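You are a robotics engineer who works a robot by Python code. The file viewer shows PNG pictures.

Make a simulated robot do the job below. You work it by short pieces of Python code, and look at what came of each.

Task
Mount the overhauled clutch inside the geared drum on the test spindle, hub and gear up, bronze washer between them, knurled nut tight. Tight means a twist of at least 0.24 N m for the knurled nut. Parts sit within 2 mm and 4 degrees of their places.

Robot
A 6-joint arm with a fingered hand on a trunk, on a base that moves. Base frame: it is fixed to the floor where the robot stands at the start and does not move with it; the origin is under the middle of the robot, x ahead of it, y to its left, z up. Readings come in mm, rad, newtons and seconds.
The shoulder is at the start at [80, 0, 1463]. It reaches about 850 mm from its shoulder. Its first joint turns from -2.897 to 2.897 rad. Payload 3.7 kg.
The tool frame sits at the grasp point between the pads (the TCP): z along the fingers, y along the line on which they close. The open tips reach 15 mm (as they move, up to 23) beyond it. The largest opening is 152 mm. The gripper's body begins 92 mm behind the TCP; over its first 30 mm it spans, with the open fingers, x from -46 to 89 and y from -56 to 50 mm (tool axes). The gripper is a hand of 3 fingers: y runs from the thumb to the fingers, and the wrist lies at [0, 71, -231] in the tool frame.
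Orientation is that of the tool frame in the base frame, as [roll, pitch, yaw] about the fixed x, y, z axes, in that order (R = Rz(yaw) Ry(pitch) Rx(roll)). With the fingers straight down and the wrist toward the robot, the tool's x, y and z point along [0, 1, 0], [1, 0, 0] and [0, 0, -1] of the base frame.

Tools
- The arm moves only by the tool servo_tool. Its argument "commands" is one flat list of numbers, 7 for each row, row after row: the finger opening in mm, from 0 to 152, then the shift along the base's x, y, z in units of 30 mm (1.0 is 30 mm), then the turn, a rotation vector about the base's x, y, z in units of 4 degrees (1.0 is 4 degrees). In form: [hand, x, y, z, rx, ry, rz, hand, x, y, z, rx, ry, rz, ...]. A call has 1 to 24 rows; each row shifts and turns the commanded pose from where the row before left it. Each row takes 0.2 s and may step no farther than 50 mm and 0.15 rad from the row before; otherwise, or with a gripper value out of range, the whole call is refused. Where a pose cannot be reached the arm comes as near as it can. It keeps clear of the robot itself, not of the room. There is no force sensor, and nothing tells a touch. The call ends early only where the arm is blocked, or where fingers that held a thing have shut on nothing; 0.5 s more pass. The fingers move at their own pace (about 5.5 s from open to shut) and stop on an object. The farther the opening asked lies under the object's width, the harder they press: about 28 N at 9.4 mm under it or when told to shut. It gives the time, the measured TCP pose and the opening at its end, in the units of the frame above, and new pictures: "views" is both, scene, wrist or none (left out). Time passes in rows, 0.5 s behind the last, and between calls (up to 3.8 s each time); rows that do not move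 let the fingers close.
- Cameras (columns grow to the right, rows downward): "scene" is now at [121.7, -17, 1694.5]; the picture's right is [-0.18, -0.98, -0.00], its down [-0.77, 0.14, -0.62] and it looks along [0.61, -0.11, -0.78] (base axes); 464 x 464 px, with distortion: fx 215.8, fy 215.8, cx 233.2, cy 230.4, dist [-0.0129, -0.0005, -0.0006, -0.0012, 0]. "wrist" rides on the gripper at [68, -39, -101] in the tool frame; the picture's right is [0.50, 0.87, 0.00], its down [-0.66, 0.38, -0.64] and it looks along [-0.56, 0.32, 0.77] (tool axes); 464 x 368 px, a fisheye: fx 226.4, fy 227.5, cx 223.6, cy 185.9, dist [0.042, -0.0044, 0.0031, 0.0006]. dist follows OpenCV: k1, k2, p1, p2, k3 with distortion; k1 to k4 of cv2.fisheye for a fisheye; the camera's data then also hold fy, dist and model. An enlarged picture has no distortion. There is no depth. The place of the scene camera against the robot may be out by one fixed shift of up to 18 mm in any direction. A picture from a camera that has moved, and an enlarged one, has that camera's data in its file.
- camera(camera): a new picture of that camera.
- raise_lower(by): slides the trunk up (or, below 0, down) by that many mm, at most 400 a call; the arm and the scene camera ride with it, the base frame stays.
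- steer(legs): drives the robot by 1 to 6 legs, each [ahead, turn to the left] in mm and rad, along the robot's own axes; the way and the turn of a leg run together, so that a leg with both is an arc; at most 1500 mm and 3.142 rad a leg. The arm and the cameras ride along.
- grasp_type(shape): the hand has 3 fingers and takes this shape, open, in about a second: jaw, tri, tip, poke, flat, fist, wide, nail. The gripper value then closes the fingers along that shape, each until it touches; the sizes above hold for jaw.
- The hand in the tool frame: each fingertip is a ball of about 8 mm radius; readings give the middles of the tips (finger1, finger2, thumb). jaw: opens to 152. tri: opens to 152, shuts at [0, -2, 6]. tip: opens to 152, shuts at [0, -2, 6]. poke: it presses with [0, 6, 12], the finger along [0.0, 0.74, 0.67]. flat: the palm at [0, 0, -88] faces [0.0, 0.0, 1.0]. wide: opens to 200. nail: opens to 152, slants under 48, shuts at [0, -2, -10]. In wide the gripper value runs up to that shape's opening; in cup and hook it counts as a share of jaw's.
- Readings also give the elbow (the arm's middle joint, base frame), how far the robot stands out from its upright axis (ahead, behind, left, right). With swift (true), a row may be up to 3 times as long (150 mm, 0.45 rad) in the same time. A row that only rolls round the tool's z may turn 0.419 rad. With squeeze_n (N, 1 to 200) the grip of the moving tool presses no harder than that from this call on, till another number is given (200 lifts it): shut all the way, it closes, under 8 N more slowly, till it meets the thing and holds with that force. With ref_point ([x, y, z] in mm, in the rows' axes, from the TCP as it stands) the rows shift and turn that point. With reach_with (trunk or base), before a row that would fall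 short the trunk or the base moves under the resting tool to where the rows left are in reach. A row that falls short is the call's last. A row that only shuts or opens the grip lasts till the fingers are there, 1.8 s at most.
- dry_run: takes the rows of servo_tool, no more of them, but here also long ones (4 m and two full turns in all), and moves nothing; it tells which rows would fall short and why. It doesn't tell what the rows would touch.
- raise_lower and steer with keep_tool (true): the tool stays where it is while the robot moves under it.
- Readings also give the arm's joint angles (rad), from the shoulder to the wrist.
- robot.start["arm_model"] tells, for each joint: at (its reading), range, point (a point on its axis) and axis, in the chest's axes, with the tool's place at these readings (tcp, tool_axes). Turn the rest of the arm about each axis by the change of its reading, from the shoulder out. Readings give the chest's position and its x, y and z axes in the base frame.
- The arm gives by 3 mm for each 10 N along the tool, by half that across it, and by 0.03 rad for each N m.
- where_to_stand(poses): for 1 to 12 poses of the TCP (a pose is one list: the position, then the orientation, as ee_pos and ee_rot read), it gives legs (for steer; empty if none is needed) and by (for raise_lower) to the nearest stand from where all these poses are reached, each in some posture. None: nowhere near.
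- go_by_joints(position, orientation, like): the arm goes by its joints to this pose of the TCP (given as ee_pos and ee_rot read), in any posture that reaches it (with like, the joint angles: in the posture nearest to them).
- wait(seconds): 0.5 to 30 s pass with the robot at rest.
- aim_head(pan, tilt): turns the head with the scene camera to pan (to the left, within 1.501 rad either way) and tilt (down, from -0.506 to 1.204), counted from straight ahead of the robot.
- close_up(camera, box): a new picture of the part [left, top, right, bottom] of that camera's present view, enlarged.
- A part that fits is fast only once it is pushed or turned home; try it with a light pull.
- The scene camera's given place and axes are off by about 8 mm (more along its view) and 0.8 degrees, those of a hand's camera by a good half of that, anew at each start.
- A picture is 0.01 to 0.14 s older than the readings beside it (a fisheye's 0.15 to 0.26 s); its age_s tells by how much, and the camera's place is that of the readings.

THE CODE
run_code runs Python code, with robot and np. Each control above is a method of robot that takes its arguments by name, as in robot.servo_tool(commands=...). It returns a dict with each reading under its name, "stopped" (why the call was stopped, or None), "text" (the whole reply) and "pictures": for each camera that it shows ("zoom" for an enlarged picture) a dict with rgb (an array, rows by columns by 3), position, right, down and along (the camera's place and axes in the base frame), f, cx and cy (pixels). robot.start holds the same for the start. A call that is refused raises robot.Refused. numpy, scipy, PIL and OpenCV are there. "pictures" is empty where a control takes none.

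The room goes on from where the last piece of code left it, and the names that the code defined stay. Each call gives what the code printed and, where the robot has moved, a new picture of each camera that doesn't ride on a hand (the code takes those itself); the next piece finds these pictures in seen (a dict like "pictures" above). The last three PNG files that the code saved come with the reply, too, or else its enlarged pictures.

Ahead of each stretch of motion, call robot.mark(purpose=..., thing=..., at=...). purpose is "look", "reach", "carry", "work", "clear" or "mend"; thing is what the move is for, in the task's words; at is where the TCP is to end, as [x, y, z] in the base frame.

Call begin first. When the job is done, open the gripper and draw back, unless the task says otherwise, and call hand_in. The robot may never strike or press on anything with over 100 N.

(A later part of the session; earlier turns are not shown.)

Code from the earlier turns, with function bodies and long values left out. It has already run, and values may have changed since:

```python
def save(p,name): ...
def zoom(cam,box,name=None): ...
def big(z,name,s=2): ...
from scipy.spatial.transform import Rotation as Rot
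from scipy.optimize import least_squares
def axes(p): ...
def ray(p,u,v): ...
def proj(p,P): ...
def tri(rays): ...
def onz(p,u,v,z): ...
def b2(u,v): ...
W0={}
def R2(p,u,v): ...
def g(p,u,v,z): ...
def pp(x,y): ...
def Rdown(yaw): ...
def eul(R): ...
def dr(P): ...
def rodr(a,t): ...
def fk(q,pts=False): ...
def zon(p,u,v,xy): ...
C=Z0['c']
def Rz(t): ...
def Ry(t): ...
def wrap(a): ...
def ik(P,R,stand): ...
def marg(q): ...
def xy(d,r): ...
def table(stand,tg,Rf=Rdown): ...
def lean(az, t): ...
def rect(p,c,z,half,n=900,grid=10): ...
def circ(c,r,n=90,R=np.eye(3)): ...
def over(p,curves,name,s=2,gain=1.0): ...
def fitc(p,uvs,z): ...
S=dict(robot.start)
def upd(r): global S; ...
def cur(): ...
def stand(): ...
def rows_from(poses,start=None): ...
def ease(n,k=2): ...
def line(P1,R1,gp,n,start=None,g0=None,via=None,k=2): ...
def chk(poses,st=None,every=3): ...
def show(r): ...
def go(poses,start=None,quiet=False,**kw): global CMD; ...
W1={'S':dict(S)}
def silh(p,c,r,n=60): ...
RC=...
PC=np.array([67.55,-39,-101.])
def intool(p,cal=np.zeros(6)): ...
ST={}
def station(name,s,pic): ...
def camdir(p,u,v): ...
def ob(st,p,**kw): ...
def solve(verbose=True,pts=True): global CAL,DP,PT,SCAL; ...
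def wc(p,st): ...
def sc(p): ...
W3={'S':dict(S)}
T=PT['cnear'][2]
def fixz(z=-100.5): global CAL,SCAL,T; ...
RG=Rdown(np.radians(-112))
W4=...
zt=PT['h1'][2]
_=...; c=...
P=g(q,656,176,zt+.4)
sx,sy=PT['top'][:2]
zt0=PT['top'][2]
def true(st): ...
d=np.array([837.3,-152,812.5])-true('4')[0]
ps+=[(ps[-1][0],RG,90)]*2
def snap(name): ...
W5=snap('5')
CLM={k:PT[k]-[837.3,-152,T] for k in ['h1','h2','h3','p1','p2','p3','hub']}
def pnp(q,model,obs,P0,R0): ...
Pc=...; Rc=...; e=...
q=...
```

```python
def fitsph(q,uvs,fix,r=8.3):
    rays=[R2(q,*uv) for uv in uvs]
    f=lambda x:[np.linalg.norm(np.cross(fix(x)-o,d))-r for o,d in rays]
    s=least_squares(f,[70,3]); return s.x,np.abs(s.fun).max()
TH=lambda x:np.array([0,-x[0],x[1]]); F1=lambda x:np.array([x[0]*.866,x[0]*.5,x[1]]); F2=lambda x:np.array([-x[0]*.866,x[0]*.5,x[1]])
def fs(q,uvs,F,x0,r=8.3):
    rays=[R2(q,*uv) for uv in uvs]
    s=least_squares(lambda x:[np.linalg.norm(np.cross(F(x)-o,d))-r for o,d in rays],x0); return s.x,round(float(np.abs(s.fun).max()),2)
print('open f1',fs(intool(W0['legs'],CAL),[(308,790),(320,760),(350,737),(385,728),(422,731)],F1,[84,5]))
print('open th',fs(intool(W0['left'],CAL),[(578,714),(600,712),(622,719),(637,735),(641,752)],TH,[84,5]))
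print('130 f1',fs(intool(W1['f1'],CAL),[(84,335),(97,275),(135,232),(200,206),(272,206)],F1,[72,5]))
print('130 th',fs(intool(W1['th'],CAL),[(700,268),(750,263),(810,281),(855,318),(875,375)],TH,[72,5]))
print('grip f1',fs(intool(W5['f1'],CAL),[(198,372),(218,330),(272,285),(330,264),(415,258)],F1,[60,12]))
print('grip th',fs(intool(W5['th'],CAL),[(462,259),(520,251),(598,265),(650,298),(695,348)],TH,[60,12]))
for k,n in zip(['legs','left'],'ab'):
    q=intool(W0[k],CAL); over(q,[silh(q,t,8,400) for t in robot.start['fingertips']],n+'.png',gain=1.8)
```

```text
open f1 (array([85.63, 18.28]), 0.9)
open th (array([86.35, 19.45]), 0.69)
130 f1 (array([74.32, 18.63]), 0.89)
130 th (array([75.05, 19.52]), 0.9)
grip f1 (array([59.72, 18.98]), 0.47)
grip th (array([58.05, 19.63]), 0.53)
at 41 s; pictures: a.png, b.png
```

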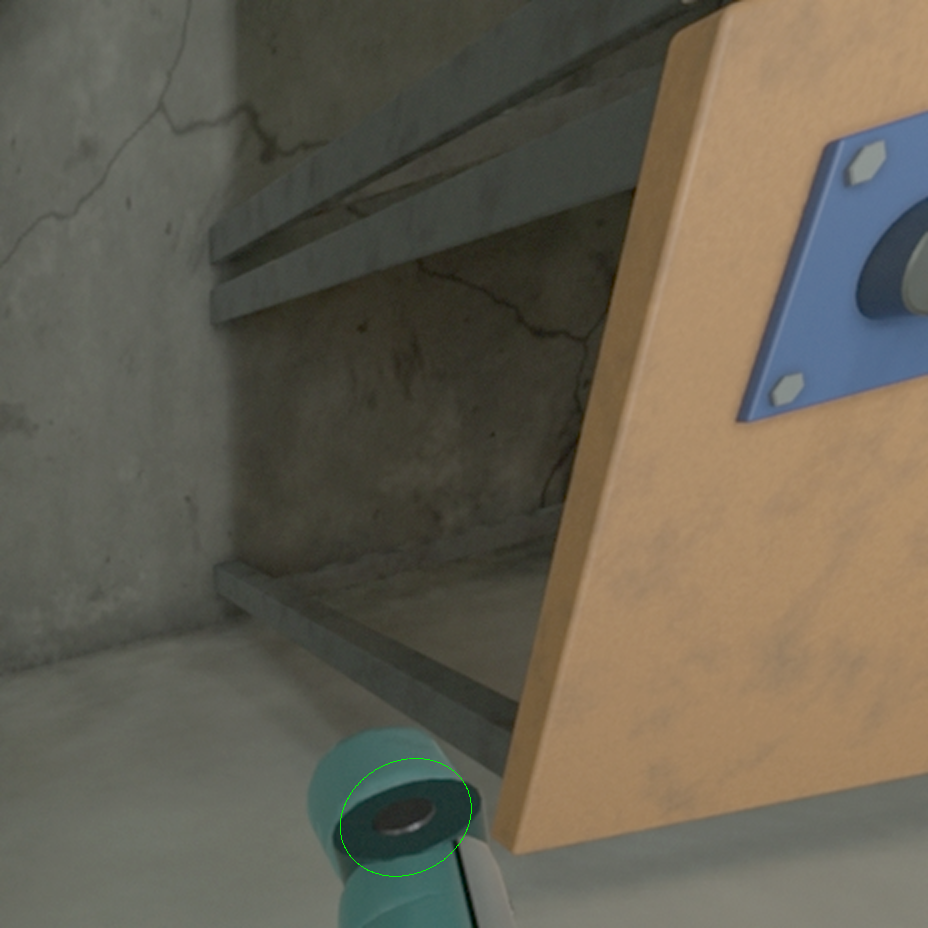

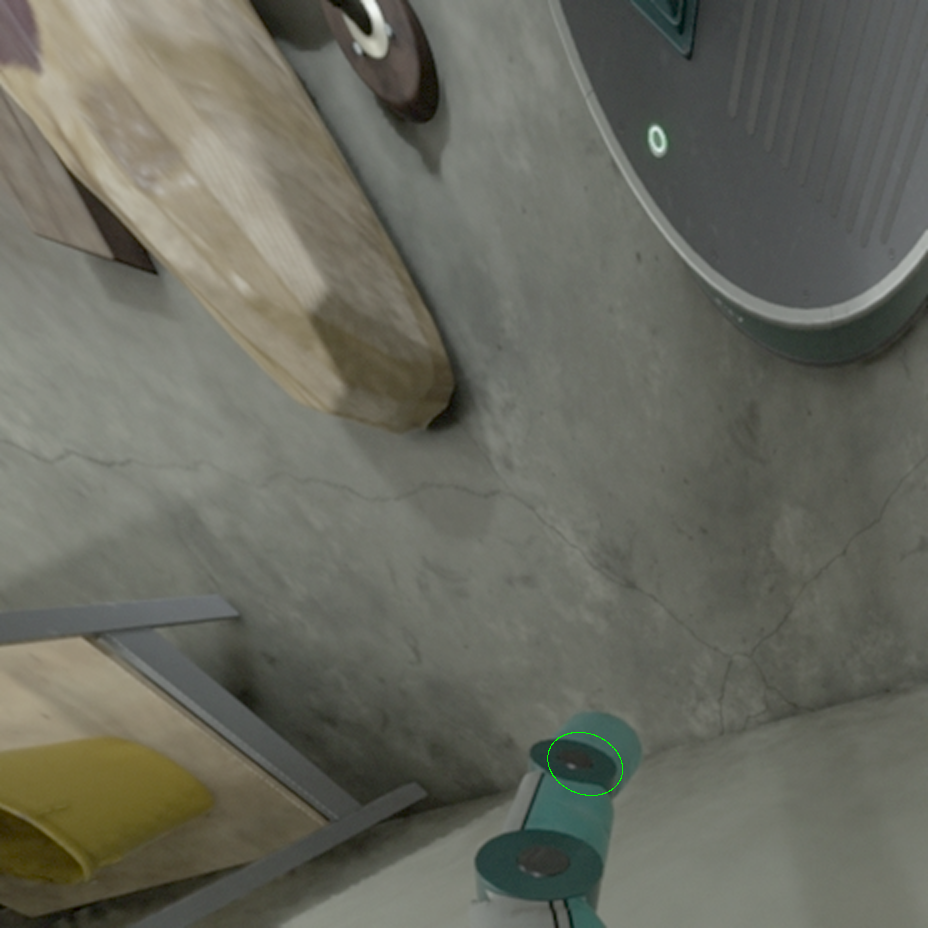

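```python
fixz(-111.5); print(T,PT['top'],PC+RC@CAL[:3])
ps=line([648,-155,999],RG,90,16,start=CMD,via=[[838,-152,1010],[830,-152,1020],[740,-153,1012]],k=3); chk(ps,every=2)
t=robot.dry_run(commands=rows_from(ps,CMD))['text']; print(t)
if 'would fall short' not in t:
    robot.mark(purpose='carry',thing='clutch',at=[647,-156,880])
    r=go(ps,start=CMD); W6=snap('6'); big(W6['full'],'a.png'); W6['cl']=zoom('wrist',[120,85,300,265]); over(W6['cl'],[],'b.png',gain=1.5)
```

```text
799.9301361922799 [ 647.33 -155.99  966.26] [  79.78  -36.54 -111.5 ]
0 [ 837.72 -151.99  819.28] [ 0.05  0.37  0.91 -0.62 -0.83 -2.09] 0.88 573
2 [ 837.52 -152.    856.9 ] [ 0.05  0.32  1.15 -0.54 -0.98 -2.22] 0.79 546
4 [ 835.71 -152.01  909.54] [ 0.04  0.29  1.39 -0.49 -1.17 -2.33] 0.67 510
6 [ 827.95 -152.09  961.55] [ 0.04  0.28  1.6  -0.46 -1.35 -2.43] 0.58 473
8 [ 796.99 -152.46 1001.94] [ 0.01  0.23  1.84 -0.46 -1.53 -2.48] 0.48 426
10 [ 745.24 -153.2  1009.13] [-0.05  0.11  2.03 -0.49 -1.62 -2.47] 0.39 383
12 [ 692.76 -154.1  1004.84] [-0.13 -0.03  2.18 -0.54 -1.66 -2.42] 0.35 349
14 [ 655.45 -154.84 1000.04] [-0.21 -0.13  2.26 -0.57 -1.68 -2.35] 0.31 329
15 [ 648. -155.  999.] [-0.23 -0.15  2.27 -0.58 -1.69 -2.34] 0.29 325
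every row is in reach
fingertips at the last pose, as now bent (base frame): [[602.0, -190.0, 993.0], [640.0, -99.0, 993.0], [699.0, -176.0, 993.0]]
stopped: None
clock: 44.2
ee_pos: [646.7, -154.6, 998.4]
ee_rot: [-3.141, 0.002, -1.96]
finger_gap: 97.3
shape: jaw
fingertips: [[49.4, 29.2, 6.0], [-49.7, 28.1, 7.4], [-0.7, -57.2, 6.6]]
joint angles: [-0.236, -0.148, 0.0, 2.279, -0.583, -1.689, -2.327]
elbow: [386.5, -270.8, 1117.4]
joints allow a turn about the tool's z of: [0.524, -0.524]
trunk travel left (down, up): [-823.0, 17.0]
robot x, y, heading: [325.0, -293.9, 0.394]
stands out: [416.0, 268.0, 304.0, 304.0]
chest position: [326.3, -289.4, 1463.3]
chest axes: [[0.9238, 0.3828, -0.0004], [-0.3828, 0.9238, 0.0], [0.0004, 0.0002, 1.0]]
head pan, tilt: [-0.18, 0.901]
err [-1.3  0.4 -0.6] [ 0.09 -0.07 -0.3 ]
at 44 s; pictures: scene, a.png, b.png
```

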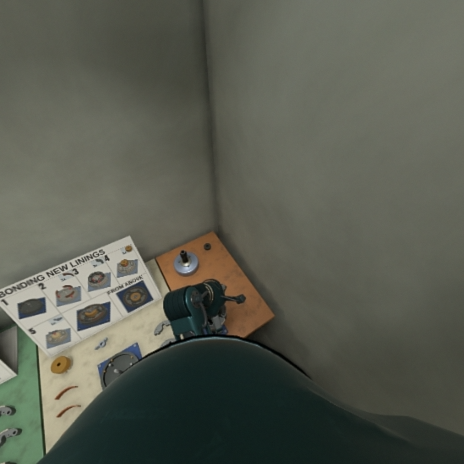

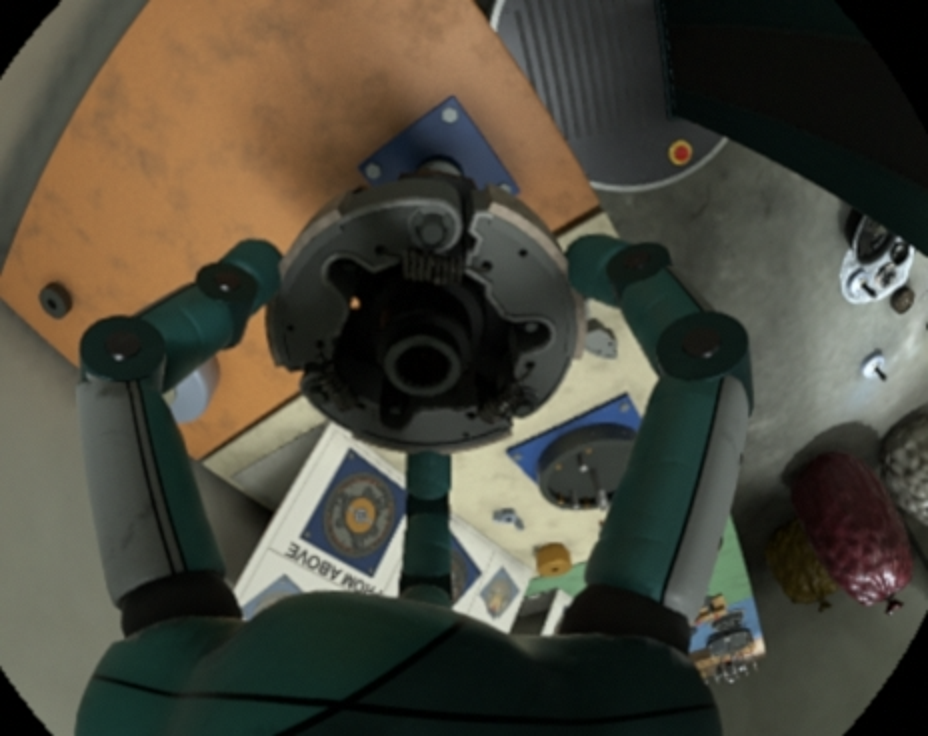

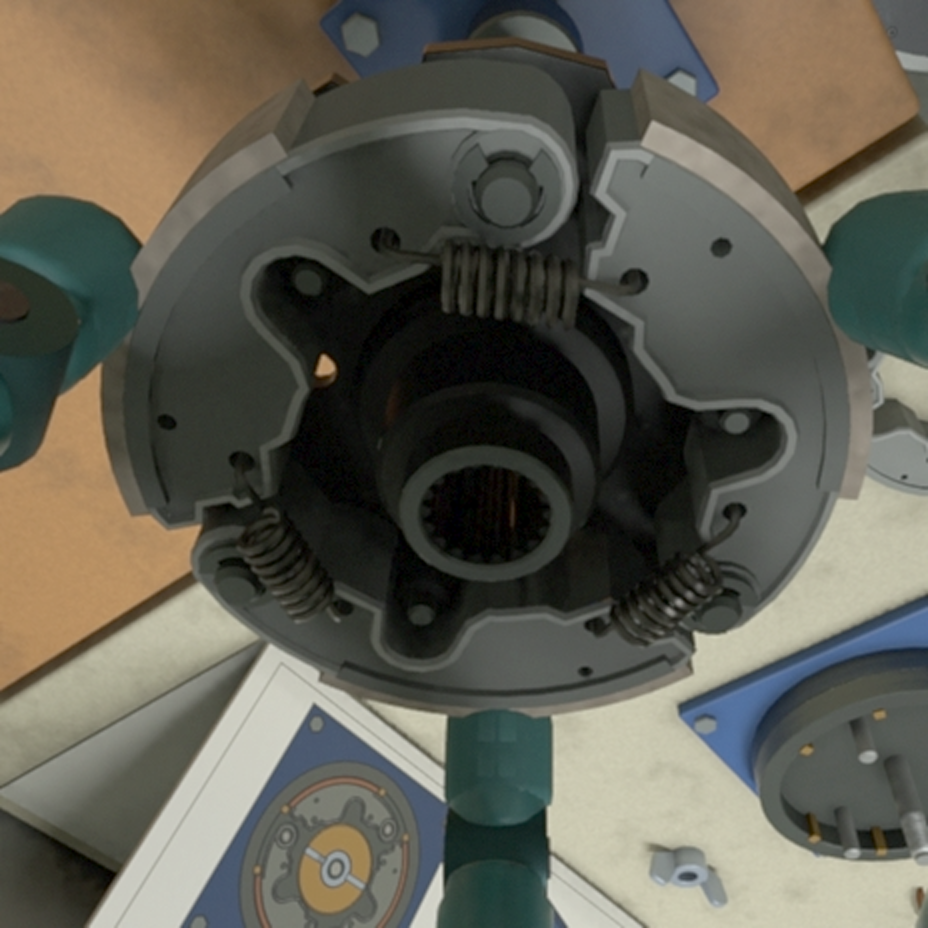

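```python
q=intool(W6['cl'],CAL)
Pc,Rc,e=pnp(q,CLM,dict(h1=(167,422),h2=(721,247),h3=(585,671),p1=(232,583),p2=(506,202),p3=(717,618),hub=(486,517)),[0,0,24],RG.T); print(Pc,np.degrees(Rc[:2,2]),e)
W6['sp']=zoom('wrist',[170,35,270,135]); big(W6['sp'],'a.png')
W6['nut']=zoom('wrist',[0,120,60,180]); big(W6['nut'],'b.png')
W6['cl2']=zoom('wrist',[120,85,300,265]); over(W6['cl2'],[],'c.png',gain=1.5)
```

```text
[ 1.23 -0.25 27.62] [-0.49 -0.15] 1.9080997377799918
at 44 s; pictures: a.png, b.png, c.png
```

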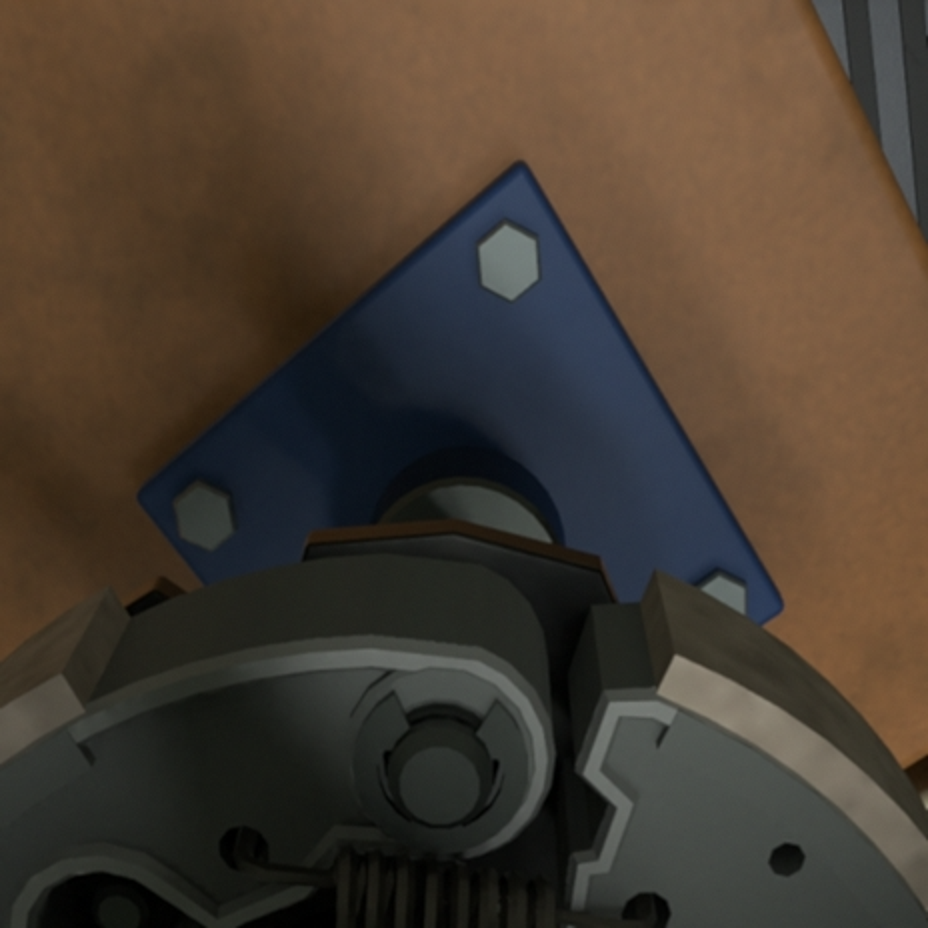

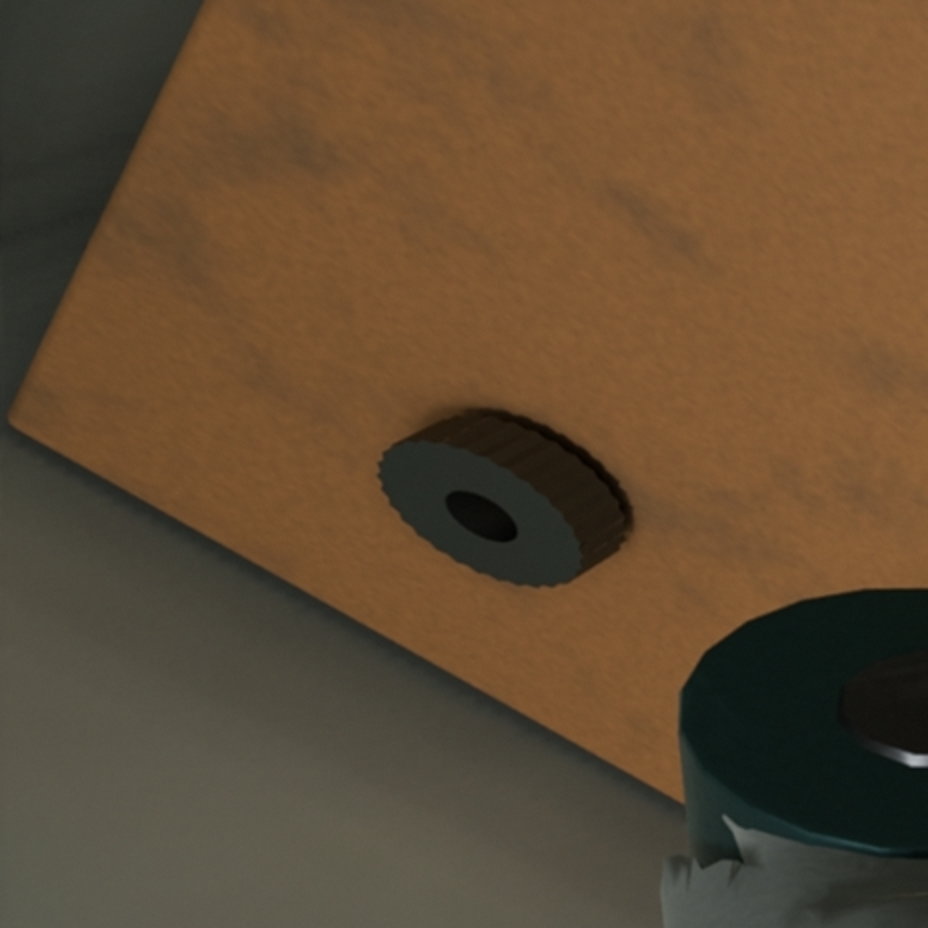

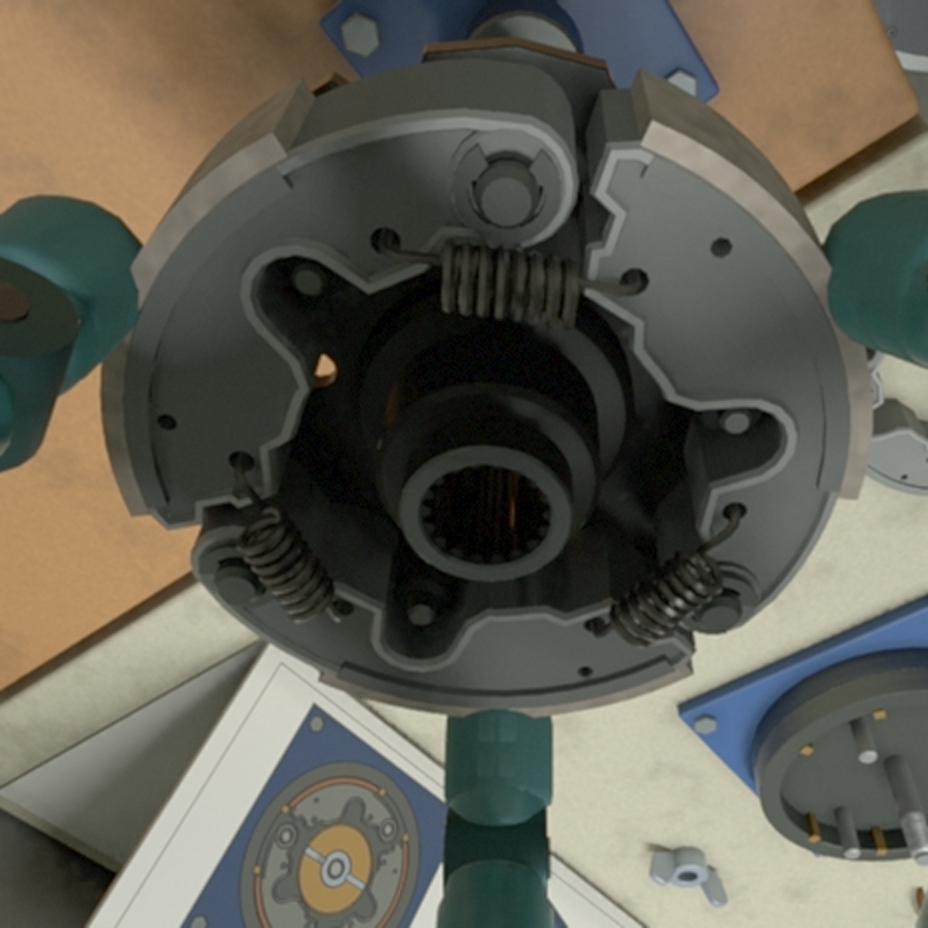

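```python
ob('6',W6['sp'],right=(509,262),far=(203.5,517),near=(721,608,3)); ob('6',W6['nut'],nut=(481,516),cfar=(9,421,2)); ob('6',W6['cl'],cnear=(920,112,3))
del ST['5']
solve(pts=False); fixz(-111.5)
Pt_,Rt_=true('6'); print('tcp',Pt_,'bore',Pt_+Rt_@Pc,'axis',np.degrees((Rt_@Rc)[:2,2]),'top',PT['top'],T)
```

```text
cost 53.706052553211705 cal [ 8.29 -4.69 -9.05] [-0.08 -0.29  0.22] sd [0.24 4.4  5.26] [0.07 0.08 0.06] cam in tool [  79.84  -36.53 -104.92]
scene [-0.87 11.92 11.51] [0.49 1.32 0.6 ]
{0: (array([ 10.3 , -72.26, -46.49]), array([ 10.3 , -71.49, -46.5 ]))}
0 true-ee [0.05 1.33 0.82] true-cam [-0.36  0.68 -0.15] true-fk [-0.7   1.09  0.73] [ 0.02 -0.   -0.06]
1 true-ee [ 2.39 -0.36 -0.4 ] true-cam [-0.97 -0.86  0.31] true-fk [ 1.36 -0.41  1.  ] [-0.28  0.08  0.01]
2 true-ee [0.41 0.93 0.2 ] true-cam [ 0.52 -0.69 -0.75] true-fk [0.22 0.39 0.8 ] [ 0.02 -0.06  0.02]
3 true-ee [-0.4   0.72 -0.26] true-cam [-1.31  0.63 -0.97] true-fk [-0.53 -0.32  0.45] [0.16 0.06 0.04]
4 true-ee [-1.23 -0.56  0.46] true-cam [-1.06 -0.88  1.07] true-fk [-0.61 -1.42  1.4 ] [ 0.02  0.02 -0.06]
6 true-ee [1.86 0.18 0.39] true-cam [ 0.46  0.67 -0.51] true-fk [ 0.74 -1.69 -0.69] [ 0.02 -0.05  0.03]
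[('0', 'hub', 2.4), ('1', 'p3', 2.6), ('1', 'peg', 2.2), ('4', 'near', 2.1)]
tcp [ 648.56 -154.42  998.79] bore [ 648.38 -155.6   971.16] axis [0.22 0.29] top [ 647.08 -156.13  966.33] 799.862835166143
at 44 s; pictures: none, as the robot has not moved
```

```python
P0=CMD[0]+[-1.3,-0.5,-2]
ps=[(P0,RG,90)]+[(P0-[0,0,d],RG,90) for d in [4,10,17,24,31,39,46]]
r=go(ps,start=CMD); W7=snap('7'); big(W7['full'],'a.png'); W7['cl']=zoom('wrist',[120,85,300,265]); over(W7['cl'],[],'b.png',gain=1.5)
```

```text
stopped: None
clock: 46.5
ee_pos: [646.5, -156.8, 949.3]
ee_rot: [3.14, 0.0, -1.961]
finger_gap: 97.3
shape: jaw
fingertips: [[50.3, 28.8, 7.1], [-48.5, 28.7, 6.3], [-0.7, -57.2, 6.6]]
joint angles: [-0.234, -0.202, 0.0, 2.135, -0.578, -1.525, -2.22]
elbow: [369.5, -281.2, 1122.5]
joints allow a turn about the tool's z of: [0.698, -0.698]
trunk travel left (down, up): [-823.0, 17.0]
robot x, y, heading: [325.0, -293.9, 0.394]
stands out: [415.0, 268.0, 304.0, 304.0]
chest position: [326.6, -289.4, 1463.3]
chest axes: [[0.9238, 0.3828, -0.0007], [-0.3828, 0.9238, 0.0], [0.0007, 0.0002, 1.0]]
head pan, tilt: [-0.18, 0.901]
err [-0.2 -1.3 -1.7] [ 0.03  0.08 -0.36]
at 46 s; pictures: scene, a.png, b.png
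```

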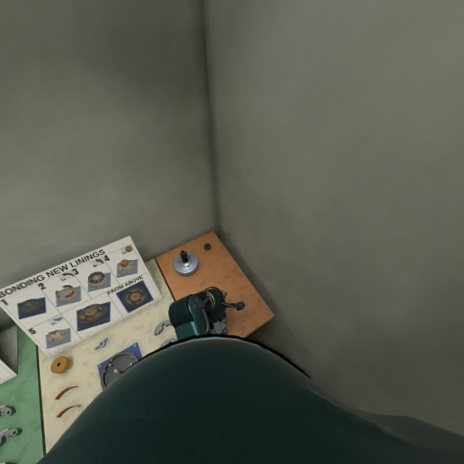

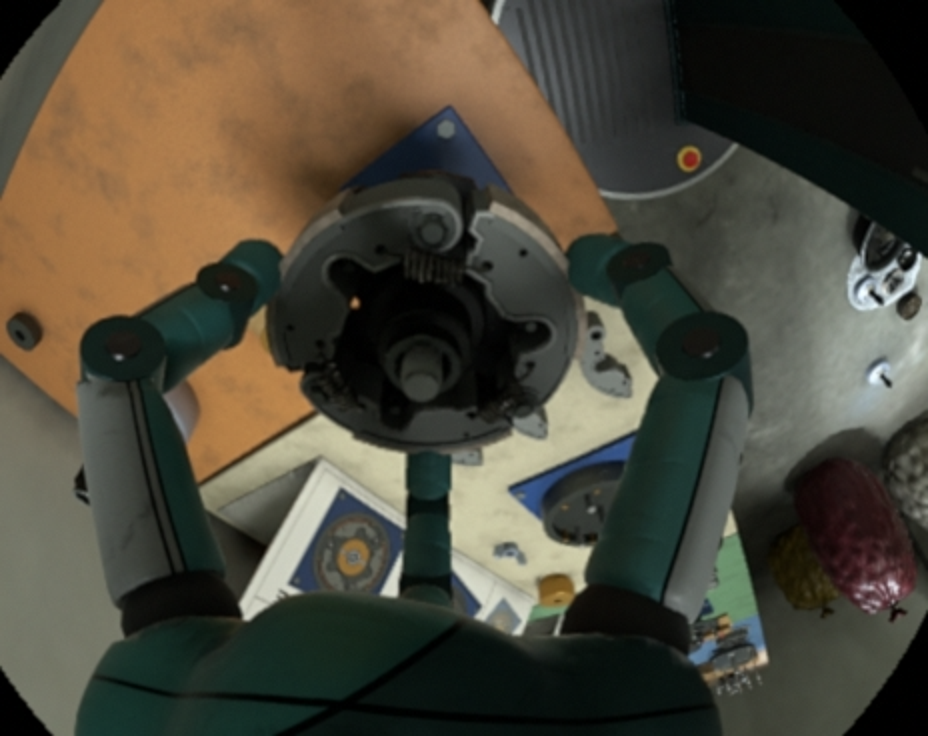

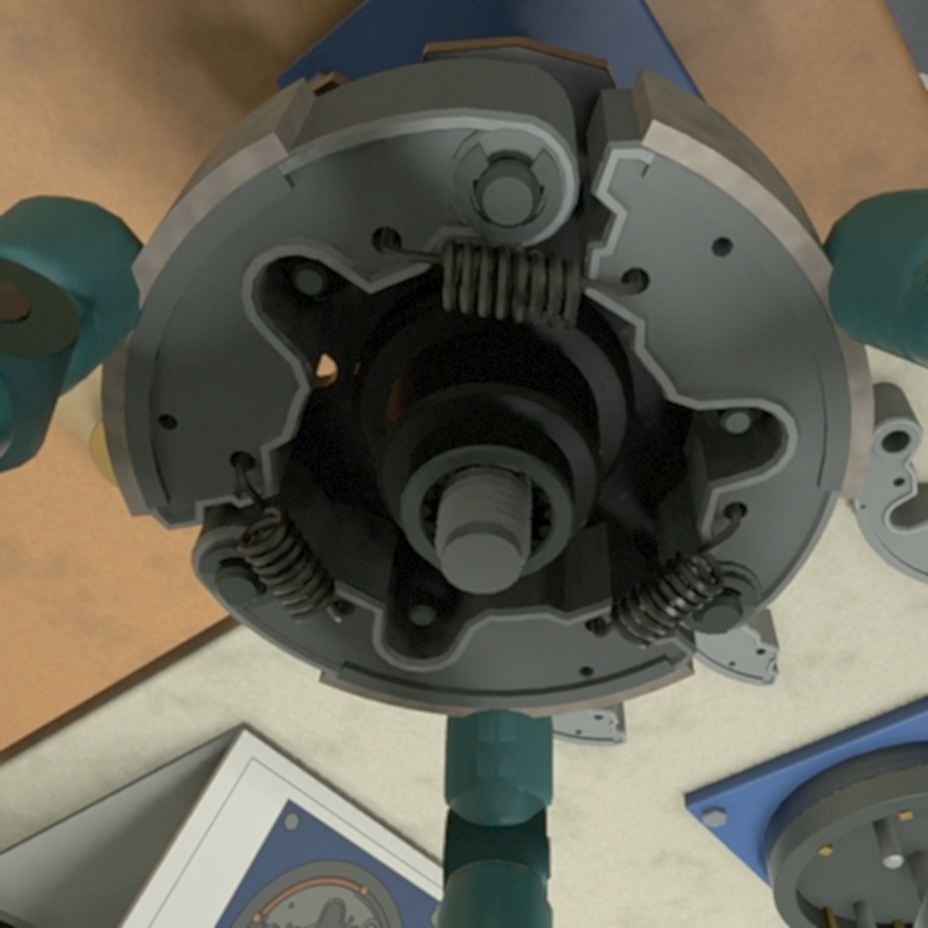

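```python
P0=CMD[0].copy(); Pa=np.r_[P0[:2],885]
ps=line(Pa,RG,90,6,start=CMD); yv=RG[:,1]
for o,s in [(90,2.5),(95,5),(100,7.5),(104,9)]: ps.append((Pa+yv*s,RG,o))
tt=np.array([0,-62,6.5]); Tp=ps[-1][0]+RG@tt; azy=np.arctan2(yv[1],yv[0])
for s in ease(8,1):
    R=lean(azy,np.radians(21*s))@RG; Tq=Tp+[0,0,(847.5-Tp[2])*s**1.15]; ps.append((Tq-R@tt,R,104))
for P,R,o in ps[5:]: print(P,(PT['top']-P)@R)
chk(ps)
t=robot.dry_run(commands=rows_from(ps,CMD))['text']; print(t)
if 'would fall short' not in t:
    robot.mark(purpose='carry',thing='clutch',at=[float(x) for x in ps[-1][0]])
    r=go(ps,start=CMD); W8=snap('8'); big(W8['full'],'a.png'); W8['cl']=zoom('wrist',[90,50,290,250]); over(W8['cl'],[],'b.png',gain=1.5)
```

```text
[ 646.7 -155.5  885. ] [  0.44  -0.59 -81.33]
[ 644.38 -154.56  885.  ] [  0.44  -3.09 -81.33]
[ 642.06 -153.63  885.  ] [  0.44  -5.59 -81.33]
[ 639.75 -152.69  885.  ] [  0.44  -8.09 -81.33]
[ 638.36 -152.13  885.  ] [  0.44  -9.59 -81.33]
[ 638.59 -152.22  885.1 ] [  0.44  -6.63 -81.5 ]
[ 639.06 -152.41  884.49] [  0.44  -1.99 -82.28]
[ 639.67 -152.66  883.5 ] [  0.44   2.9  -83.18]
[ 640.42 -152.96  882.22] [  0.44   8.08 -84.04]
[ 641.3  -153.32  880.72] [  0.44  13.55 -84.77]
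[ 642.33 -153.73  879.02] [  0.44  19.31 -85.31]
[ 643.49 -154.2   877.14] [  0.44  25.34 -85.61]
[ 644.33 -154.54  875.79] [  0.44  29.51 -85.65]
0 [ 646.7 -155.5  945. ] [-0.23 -0.21  2.12 -0.58 -1.5  -2.22] 0.45 364
3 [ 646.7 -155.5  903. ] [-0.23 -0.22  1.97 -0.59 -1.36 -2.13] 0.6 398
6 [ 644.38 -154.56  885.  ] [-0.24 -0.23  1.9  -0.6  -1.31 -2.08] 0.66 412
9 [ 638.36 -152.13  885.  ] [-0.26 -0.24  1.91 -0.61 -1.32 -2.05] 0.65 410
12 [ 639.67 -152.66  883.5 ] [-0.14 -0.18  1.89 -0.45 -1.36 -2.2 ] 0.65 415
15 [ 642.33 -153.73  879.02] [-0.03 -0.11  1.81 -0.3  -1.41 -2.34] 0.59 431
17 [ 644.33 -154.54  875.79] [ 0.03 -0.06  1.75 -0.22 -1.44 -2.4 ] 0.56 444
every row is in reach
fingertips at the last pose, as now bent (base frame): [[598.0, -189.0, 879.0], [636.0, -98.0, 880.0], [691.0, -173.0, 849.0]]
stopped: None
clock: 50.6
ee_pos: [648.4, -154.2, 880.5]
ee_rot: [2.803, 0.0, -1.964]
finger_gap: 104.4
shape: jaw
fingertips: [[52.5, 30.8, 6.7], [-51.5, 29.7, 6.5], [-0.4, -58.4, 5.2]]
joint angles: [0.016, -0.065, 0.0, 1.775, -0.25, -1.45, -2.377]
elbow: [414.4, -254.3, 1119.2]
joints allow a turn about the tool's z of: [1.047, -0.524]
trunk travel left (down, up): [-823.0, 17.0]
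robot x, y, heading: [325.0, -293.9, 0.394]
stands out: [427.0, 268.0, 304.0, 304.0]
chest position: [325.4, -291.8, 1462.3]
chest axes: [[0.9239, 0.3827, 0.0008], [-0.3827, 0.9239, 0.0003], [-0.0006, -0.0005, 1.0]]
head pan, tilt: [-0.18, 0.901]
err [4.07 0.34 4.71] [-0.61 -1.48 -0.53]
at 51 s; pictures: scene, a.png, b.png
```

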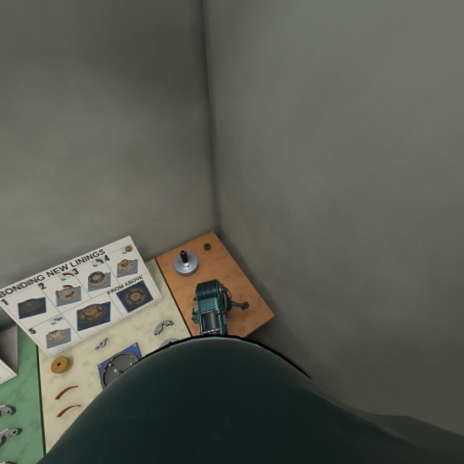

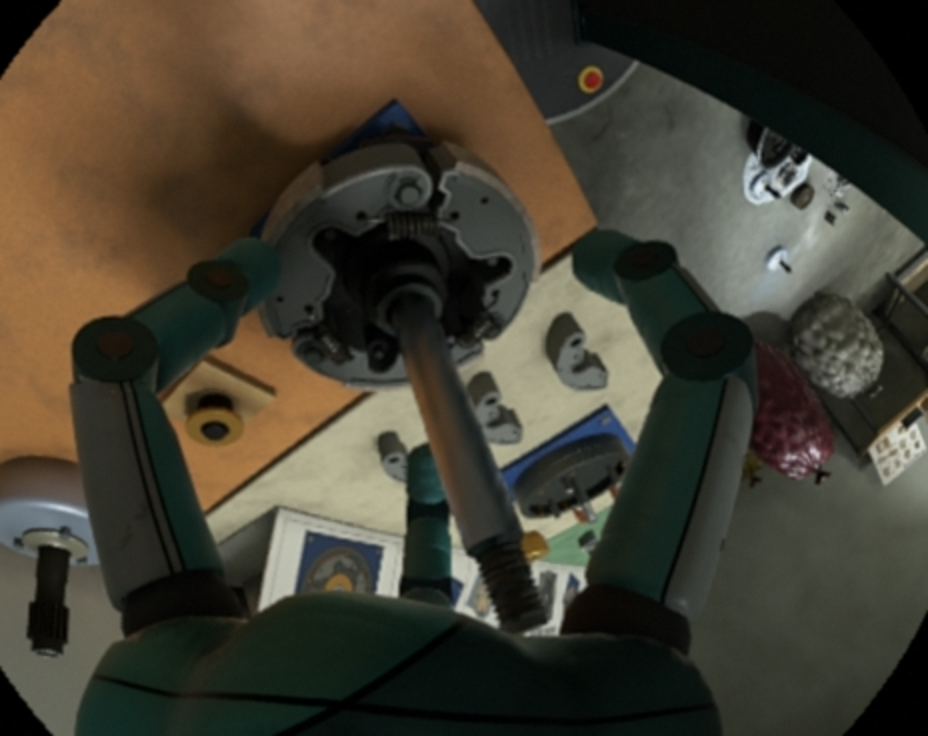

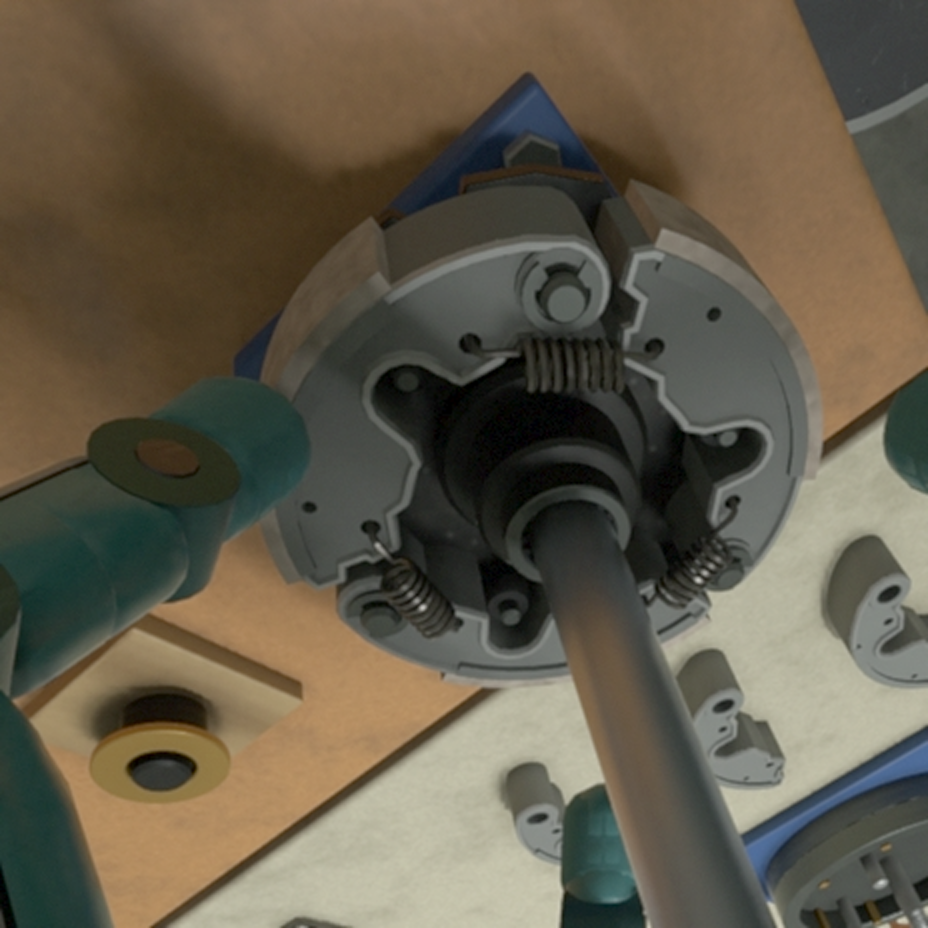

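```python
ob('8',W8['cl'],peg=(161,773,2),shoe=(889,594,1.5),shoe2=(724,706,1.5)); ob('7',W7['cl'],shoe=(895,440,1.5),top=(481,562,1.5))
solve(pts=False); fixz(-111.5)
Pw,Rw,e=pnp(wc(W8['cl'],'8'),CLM,dict(h1=(309,507),h2=(714,314),p1=(381,623),p2=(565,300),p3=(728,579)),[647,-156,829],np.eye(3)); print(Pw,np.degrees(Rw[:2,2]),e,T,PT['top'],PT['peg'])
# washer top face from two views
qa=wc(W4['wa'],'4'); qb=wc(W3['wa'],'3')
ua=[(312,660),(340,578),(430,517),(540,502),(650,526),(706,600),(670,686),(570,743),(470,757),(360,727)]
ub=[(283,525),(320,432),(420,397),(530,438),(589,550),(560,645),(460,688),(345,645)]
for z in [824,825,826,827,828]: print(z,fitc(qa,ua,z),fitc(qb,ub,z))
print(fitc(qa,[(402,652),(440,596),(525,570),(600,590),(613,622)],826))
Pw=g(qa,540,502,826); print(zon(qa,538,481,Pw[:2]))
```

```text
cost 59.133876771507445 cal [  8.32  -1.45 -12.56] [-0.07 -0.31  0.2 ] sd [0.23 2.25 2.5 ] [0.07 0.08 0.06] cam in tool [  79.67  -36.38 -109.69]
scene [-0.82  9.25  7.98] [0.49 1.32 0.61]
{0: (array([ 10.3 , -72.05, -51.42]), array([ 10.3 , -71.34, -51.42]))}
0 true-ee [0.   1.41 0.85] true-cam [-0.4   0.77 -0.12] true-fk [-0.75  1.17  0.75] [ 0.01  0.   -0.05]
1 true-ee [ 2.26 -0.59 -0.53] true-cam [-1.1  -1.09  0.17] true-fk [ 1.23 -0.63  0.87] [-0.28  0.09 -0.  ]
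2 true-ee [0.24 0.73 0.08] true-cam [ 0.35 -0.89 -0.87] true-fk [0.05 0.19 0.68] [ 0.01 -0.05  0.01]
3 true-ee [-0.6   0.56 -0.51] true-cam [-1.5   0.46 -1.22] true-fk [-0.72 -0.49  0.2 ] [0.15 0.06 0.03]
4 true-ee [-1.21 -0.86  0.25] true-cam [-1.04 -1.18  0.86] true-fk [-0.59 -1.71  1.19] [ 0.01  0.05 -0.06]
6 true-ee [ 1.72 -0.01  0.25] true-cam [ 0.32  0.48 -0.65] true-fk [ 0.6  -1.88 -0.83] [ 0.01 -0.04  0.02]
7 true-ee [0.41 1.58 1.24] true-cam [-0.28 -0.07 -0.67] true-fk [ 0.61 -0.9  -0.64] [ 0.03  0.01 -0.02]
8 true-ee [-0.1  -0.59  1.15] true-cam [ 1.2   1.07 -0.25] true-fk [0.3  0.65 1.15] [ 0.01 -0.09  0.06]
[('0', 'top', 1.5), ('0', 'hub', 2.6), ('1', 'p3', 2.6), ('1', 'peg', 2.0), ('4', 'peg', 1.9), ('4', 'near', 2.2), ('8', 'peg', 1.7)]
[ 646.81 -155.42  827.52] [ 2.01 -1.15] 0.7958909166256092 799.6787423405829 [ 646.95 -156.17  966.3 ] [738.27 -56.99 828.67]
824 (array([736.75, -54.65,  16.24]), np.float64(0.6793486303961735)) (array([738.76, -56.06,  16.  ]), np.float64(0.14461200355544435))
825 (array([737.38, -55.81,  16.14]), np.float64(0.6751120177322996)) (array([738.59, -56.51,  15.95]), np.float64(0.14414385026727317))
826 (array([738.02, -56.96,  16.04]), np.float64(0.6708754054165595)) (array([738.43, -56.97,  15.9 ]), np.float64(0.1436756970716644))
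827 (array([738.65, -58.12,  15.94]), np.float64(0.6666387929764834)) (array([738.26, -57.42,  15.85]), np.float64(0.1432075438573115))
828 (array([739.28, -59.28,  15.84]), np.float64(0.662402180456569)) (array([738.09, -57.88,  15.8 ]), np.float64(0.14273939059251894))
(array([737.75, -56.46,   8.43]), np.float64(0.1473784082469347))
[740.33 -72.87 823.95]
at 51 s; pictures: none, as the robot has not moved
```

```python
Pu=np.array([648,-156,975.])
p1=line(Pu,RG,104,6,start=CMD,k=0); p1[0]=((CMD[0]+p1[0][0])/2+[2,0,0],p1[0][1],104)
p1=[(P,R,o) for (P,R,_),o in zip(p1,[104,104,104,98,92,86])]
p2=line([738.2,-57,864],RG,52,13,start=(Pu,RG),via=[[648,-156,1040],[738,-57,1050],[738,-57,960]])
ps=p1+p2
for P,R,o in ps: print(P,(PT['top']-P)@R)
t=robot.dry_run(commands=rows_from(ps,CMD))['text']; print(t)
if 'would fall short' not in t:
    robot.mark(purpose='reach',thing='bronze washer',at=[738,-57,830])
    r=go(ps,start=CMD); W9=snap('9'); big(W9['full'],'a.png'); W9['wa']=zoom('wrist',[160,90,260,190]); over(W9['wa'],[],'b.png',gain=1.3)
```

```text
[ 646.64 -154.67  884.05] [  1.27  23.92 -78.7 ]
[ 645.56 -155.03  908.86] [  0.53  12.23 -56.16]
[ 646.17 -155.27  925.39] [  0.54   6.41 -40.42]
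[ 646.78 -155.51  941.93] [  0.54   2.57 -24.24]
[ 647.39 -155.76  958.46] [ 0.54  0.73 -7.81]
[ 648. -156.  975.] [0.55 0.91 8.7 ]
[ 648.77 -155.15  984.56] [ 1.62  1.31 18.25]
[ 654.77 -148.56 1001.47] [ 9.98  4.4  35.17]
[ 667.95 -134.05 1015.18] [28.37 11.19 48.87]
[ 683.76 -116.67 1020.03] [50.41 19.33 53.73]
[ 699.71  -99.13 1016.29] [72.64 27.55 49.99]
[ 713.72  -83.72 1004.38] [92.18 34.77 38.08]
[724.26 -72.15 986.15] [106.86  40.21  19.85]
[731.13 -64.61 964.34] [116.43  43.76  -1.96]
[735.13 -60.24 940.98] [121.98  45.83 -25.33]
[737.17 -58.03 917.05] [124.79  46.89 -49.26]
[737.99 -57.17 892.95] [125.9   47.33 -73.35]
[738.17 -57.01 873.65] [126.11  47.44 -92.65]
[738.2 -57.  864. ] [ 126.13   47.46 -102.3 ]
every row is in reach
fingertips at the last pose, as now bent (base frame): [[690.0, -93.0, 857.0], [729.0, 3.0, 857.0], [791.0, -78.0, 858.0]]
stopped: None
clock: 54.8
ee_pos: [738.8, -56.5, 862.7]
ee_rot: [3.142, 0.002, -1.958]
finger_gap: 52.1
shape: jaw
fingertips: [[30.5, 17.3, 5.4], [-30.0, 16.8, 5.6], [-0.1, -33.5, 6.2]]
joint angles: [-0.309, 0.18, 0.0, 1.37, -0.642, -1.25, -1.939]
elbow: [473.3, -195.6, 1133.8]
joints allow a turn about the tool's z of: [5.236, -0.698]
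trunk travel left (down, up): [-823.0, 17.0]
robot x, y, heading: [325.0, -293.9, 0.394]
stands out: [531.0, 268.0, 304.0, 304.0]
chest position: [326.2, -291.7, 1463.7]
chest axes: [[0.9238, 0.3828, -0.0001], [-0.3828, 0.9238, 0.0], [0.0001, 0.0001, 1.0]]
head pan, tilt: [-0.18, 0.901]
err [ 0.6  0.5 -1.3] [ 0.1  -0.06 -0.19]
at 55 s; pictures: scene, a.png, b.png
```

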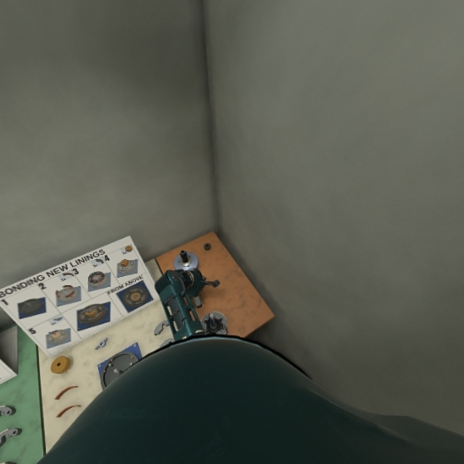

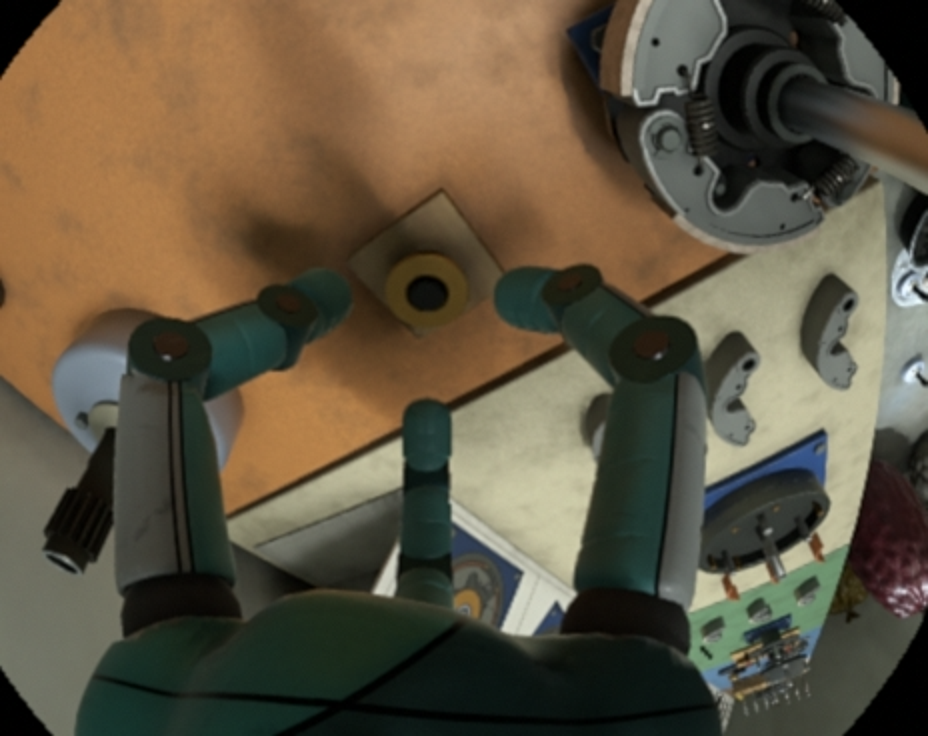

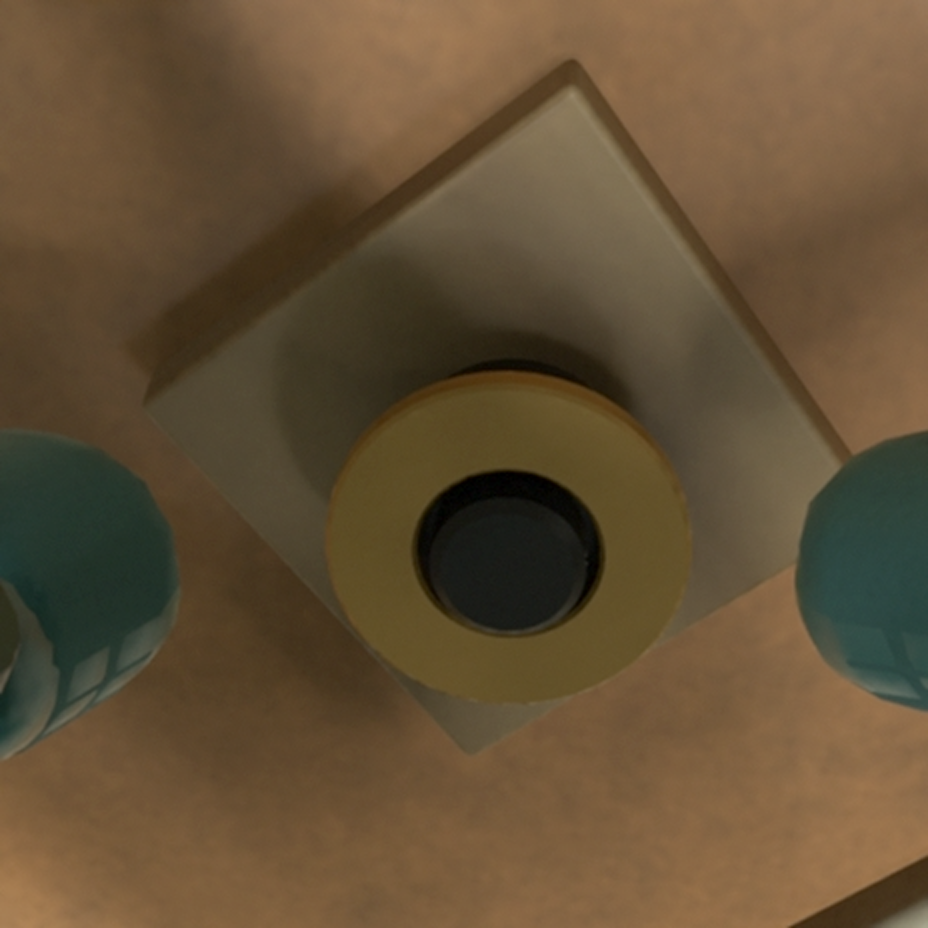

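```python
ob('9',W9['wa'],peg=(508,571,2))
solve(verbose=False); fixz(-111.5)
uw=[(327,550),(372,438),(510,384),(645,436),(692,545),(650,648),(510,704),(375,655)]
q=wc(W9['wa'],'9')
for z in [825,826,827]: print(z,fitc(q,uw,z),fitc(q,[(411,552),(508,468),(605,550),(508,637)],z))
print(true('9')[0])
W9['cl']=zoom('wrist',[290,0,450,135]); over(W9['cl'],[],'a.png',gain=1.3)
W9['tips']=zoom('wrist',[115,90,315,290]); q=intool(W9['tips'],CAL); over(q,[silh(q,t,8,400) for t in [TH([34,6]),F1([34,6]),F2([34,6])]],'b.png',gain=1.8)
W9['drum']=zoom('wrist',[10,150,130,300]); over(W9['drum'],[],'c.png',gain=1.5)
```

```text
825 (array([738.33, -56.39,  15.89]), np.float64(0.3460043980455261)) (array([738.42, -56.27,   8.41]), np.float64(0.02201245402263119))
826 (array([738.35, -56.98,  15.78]), np.float64(0.34367665553708093)) (array([738.44, -56.86,   8.36]), np.float64(0.02186436533683178))
827 (array([738.38, -57.57,  15.68]), np.float64(0.34134891254109156)) (array([738.47, -57.45,   8.3 ]), np.float64(0.02171627664246145))
[738.38 -56.11 862.38]
at 55 s; pictures: a.png, b.png, c.png
```

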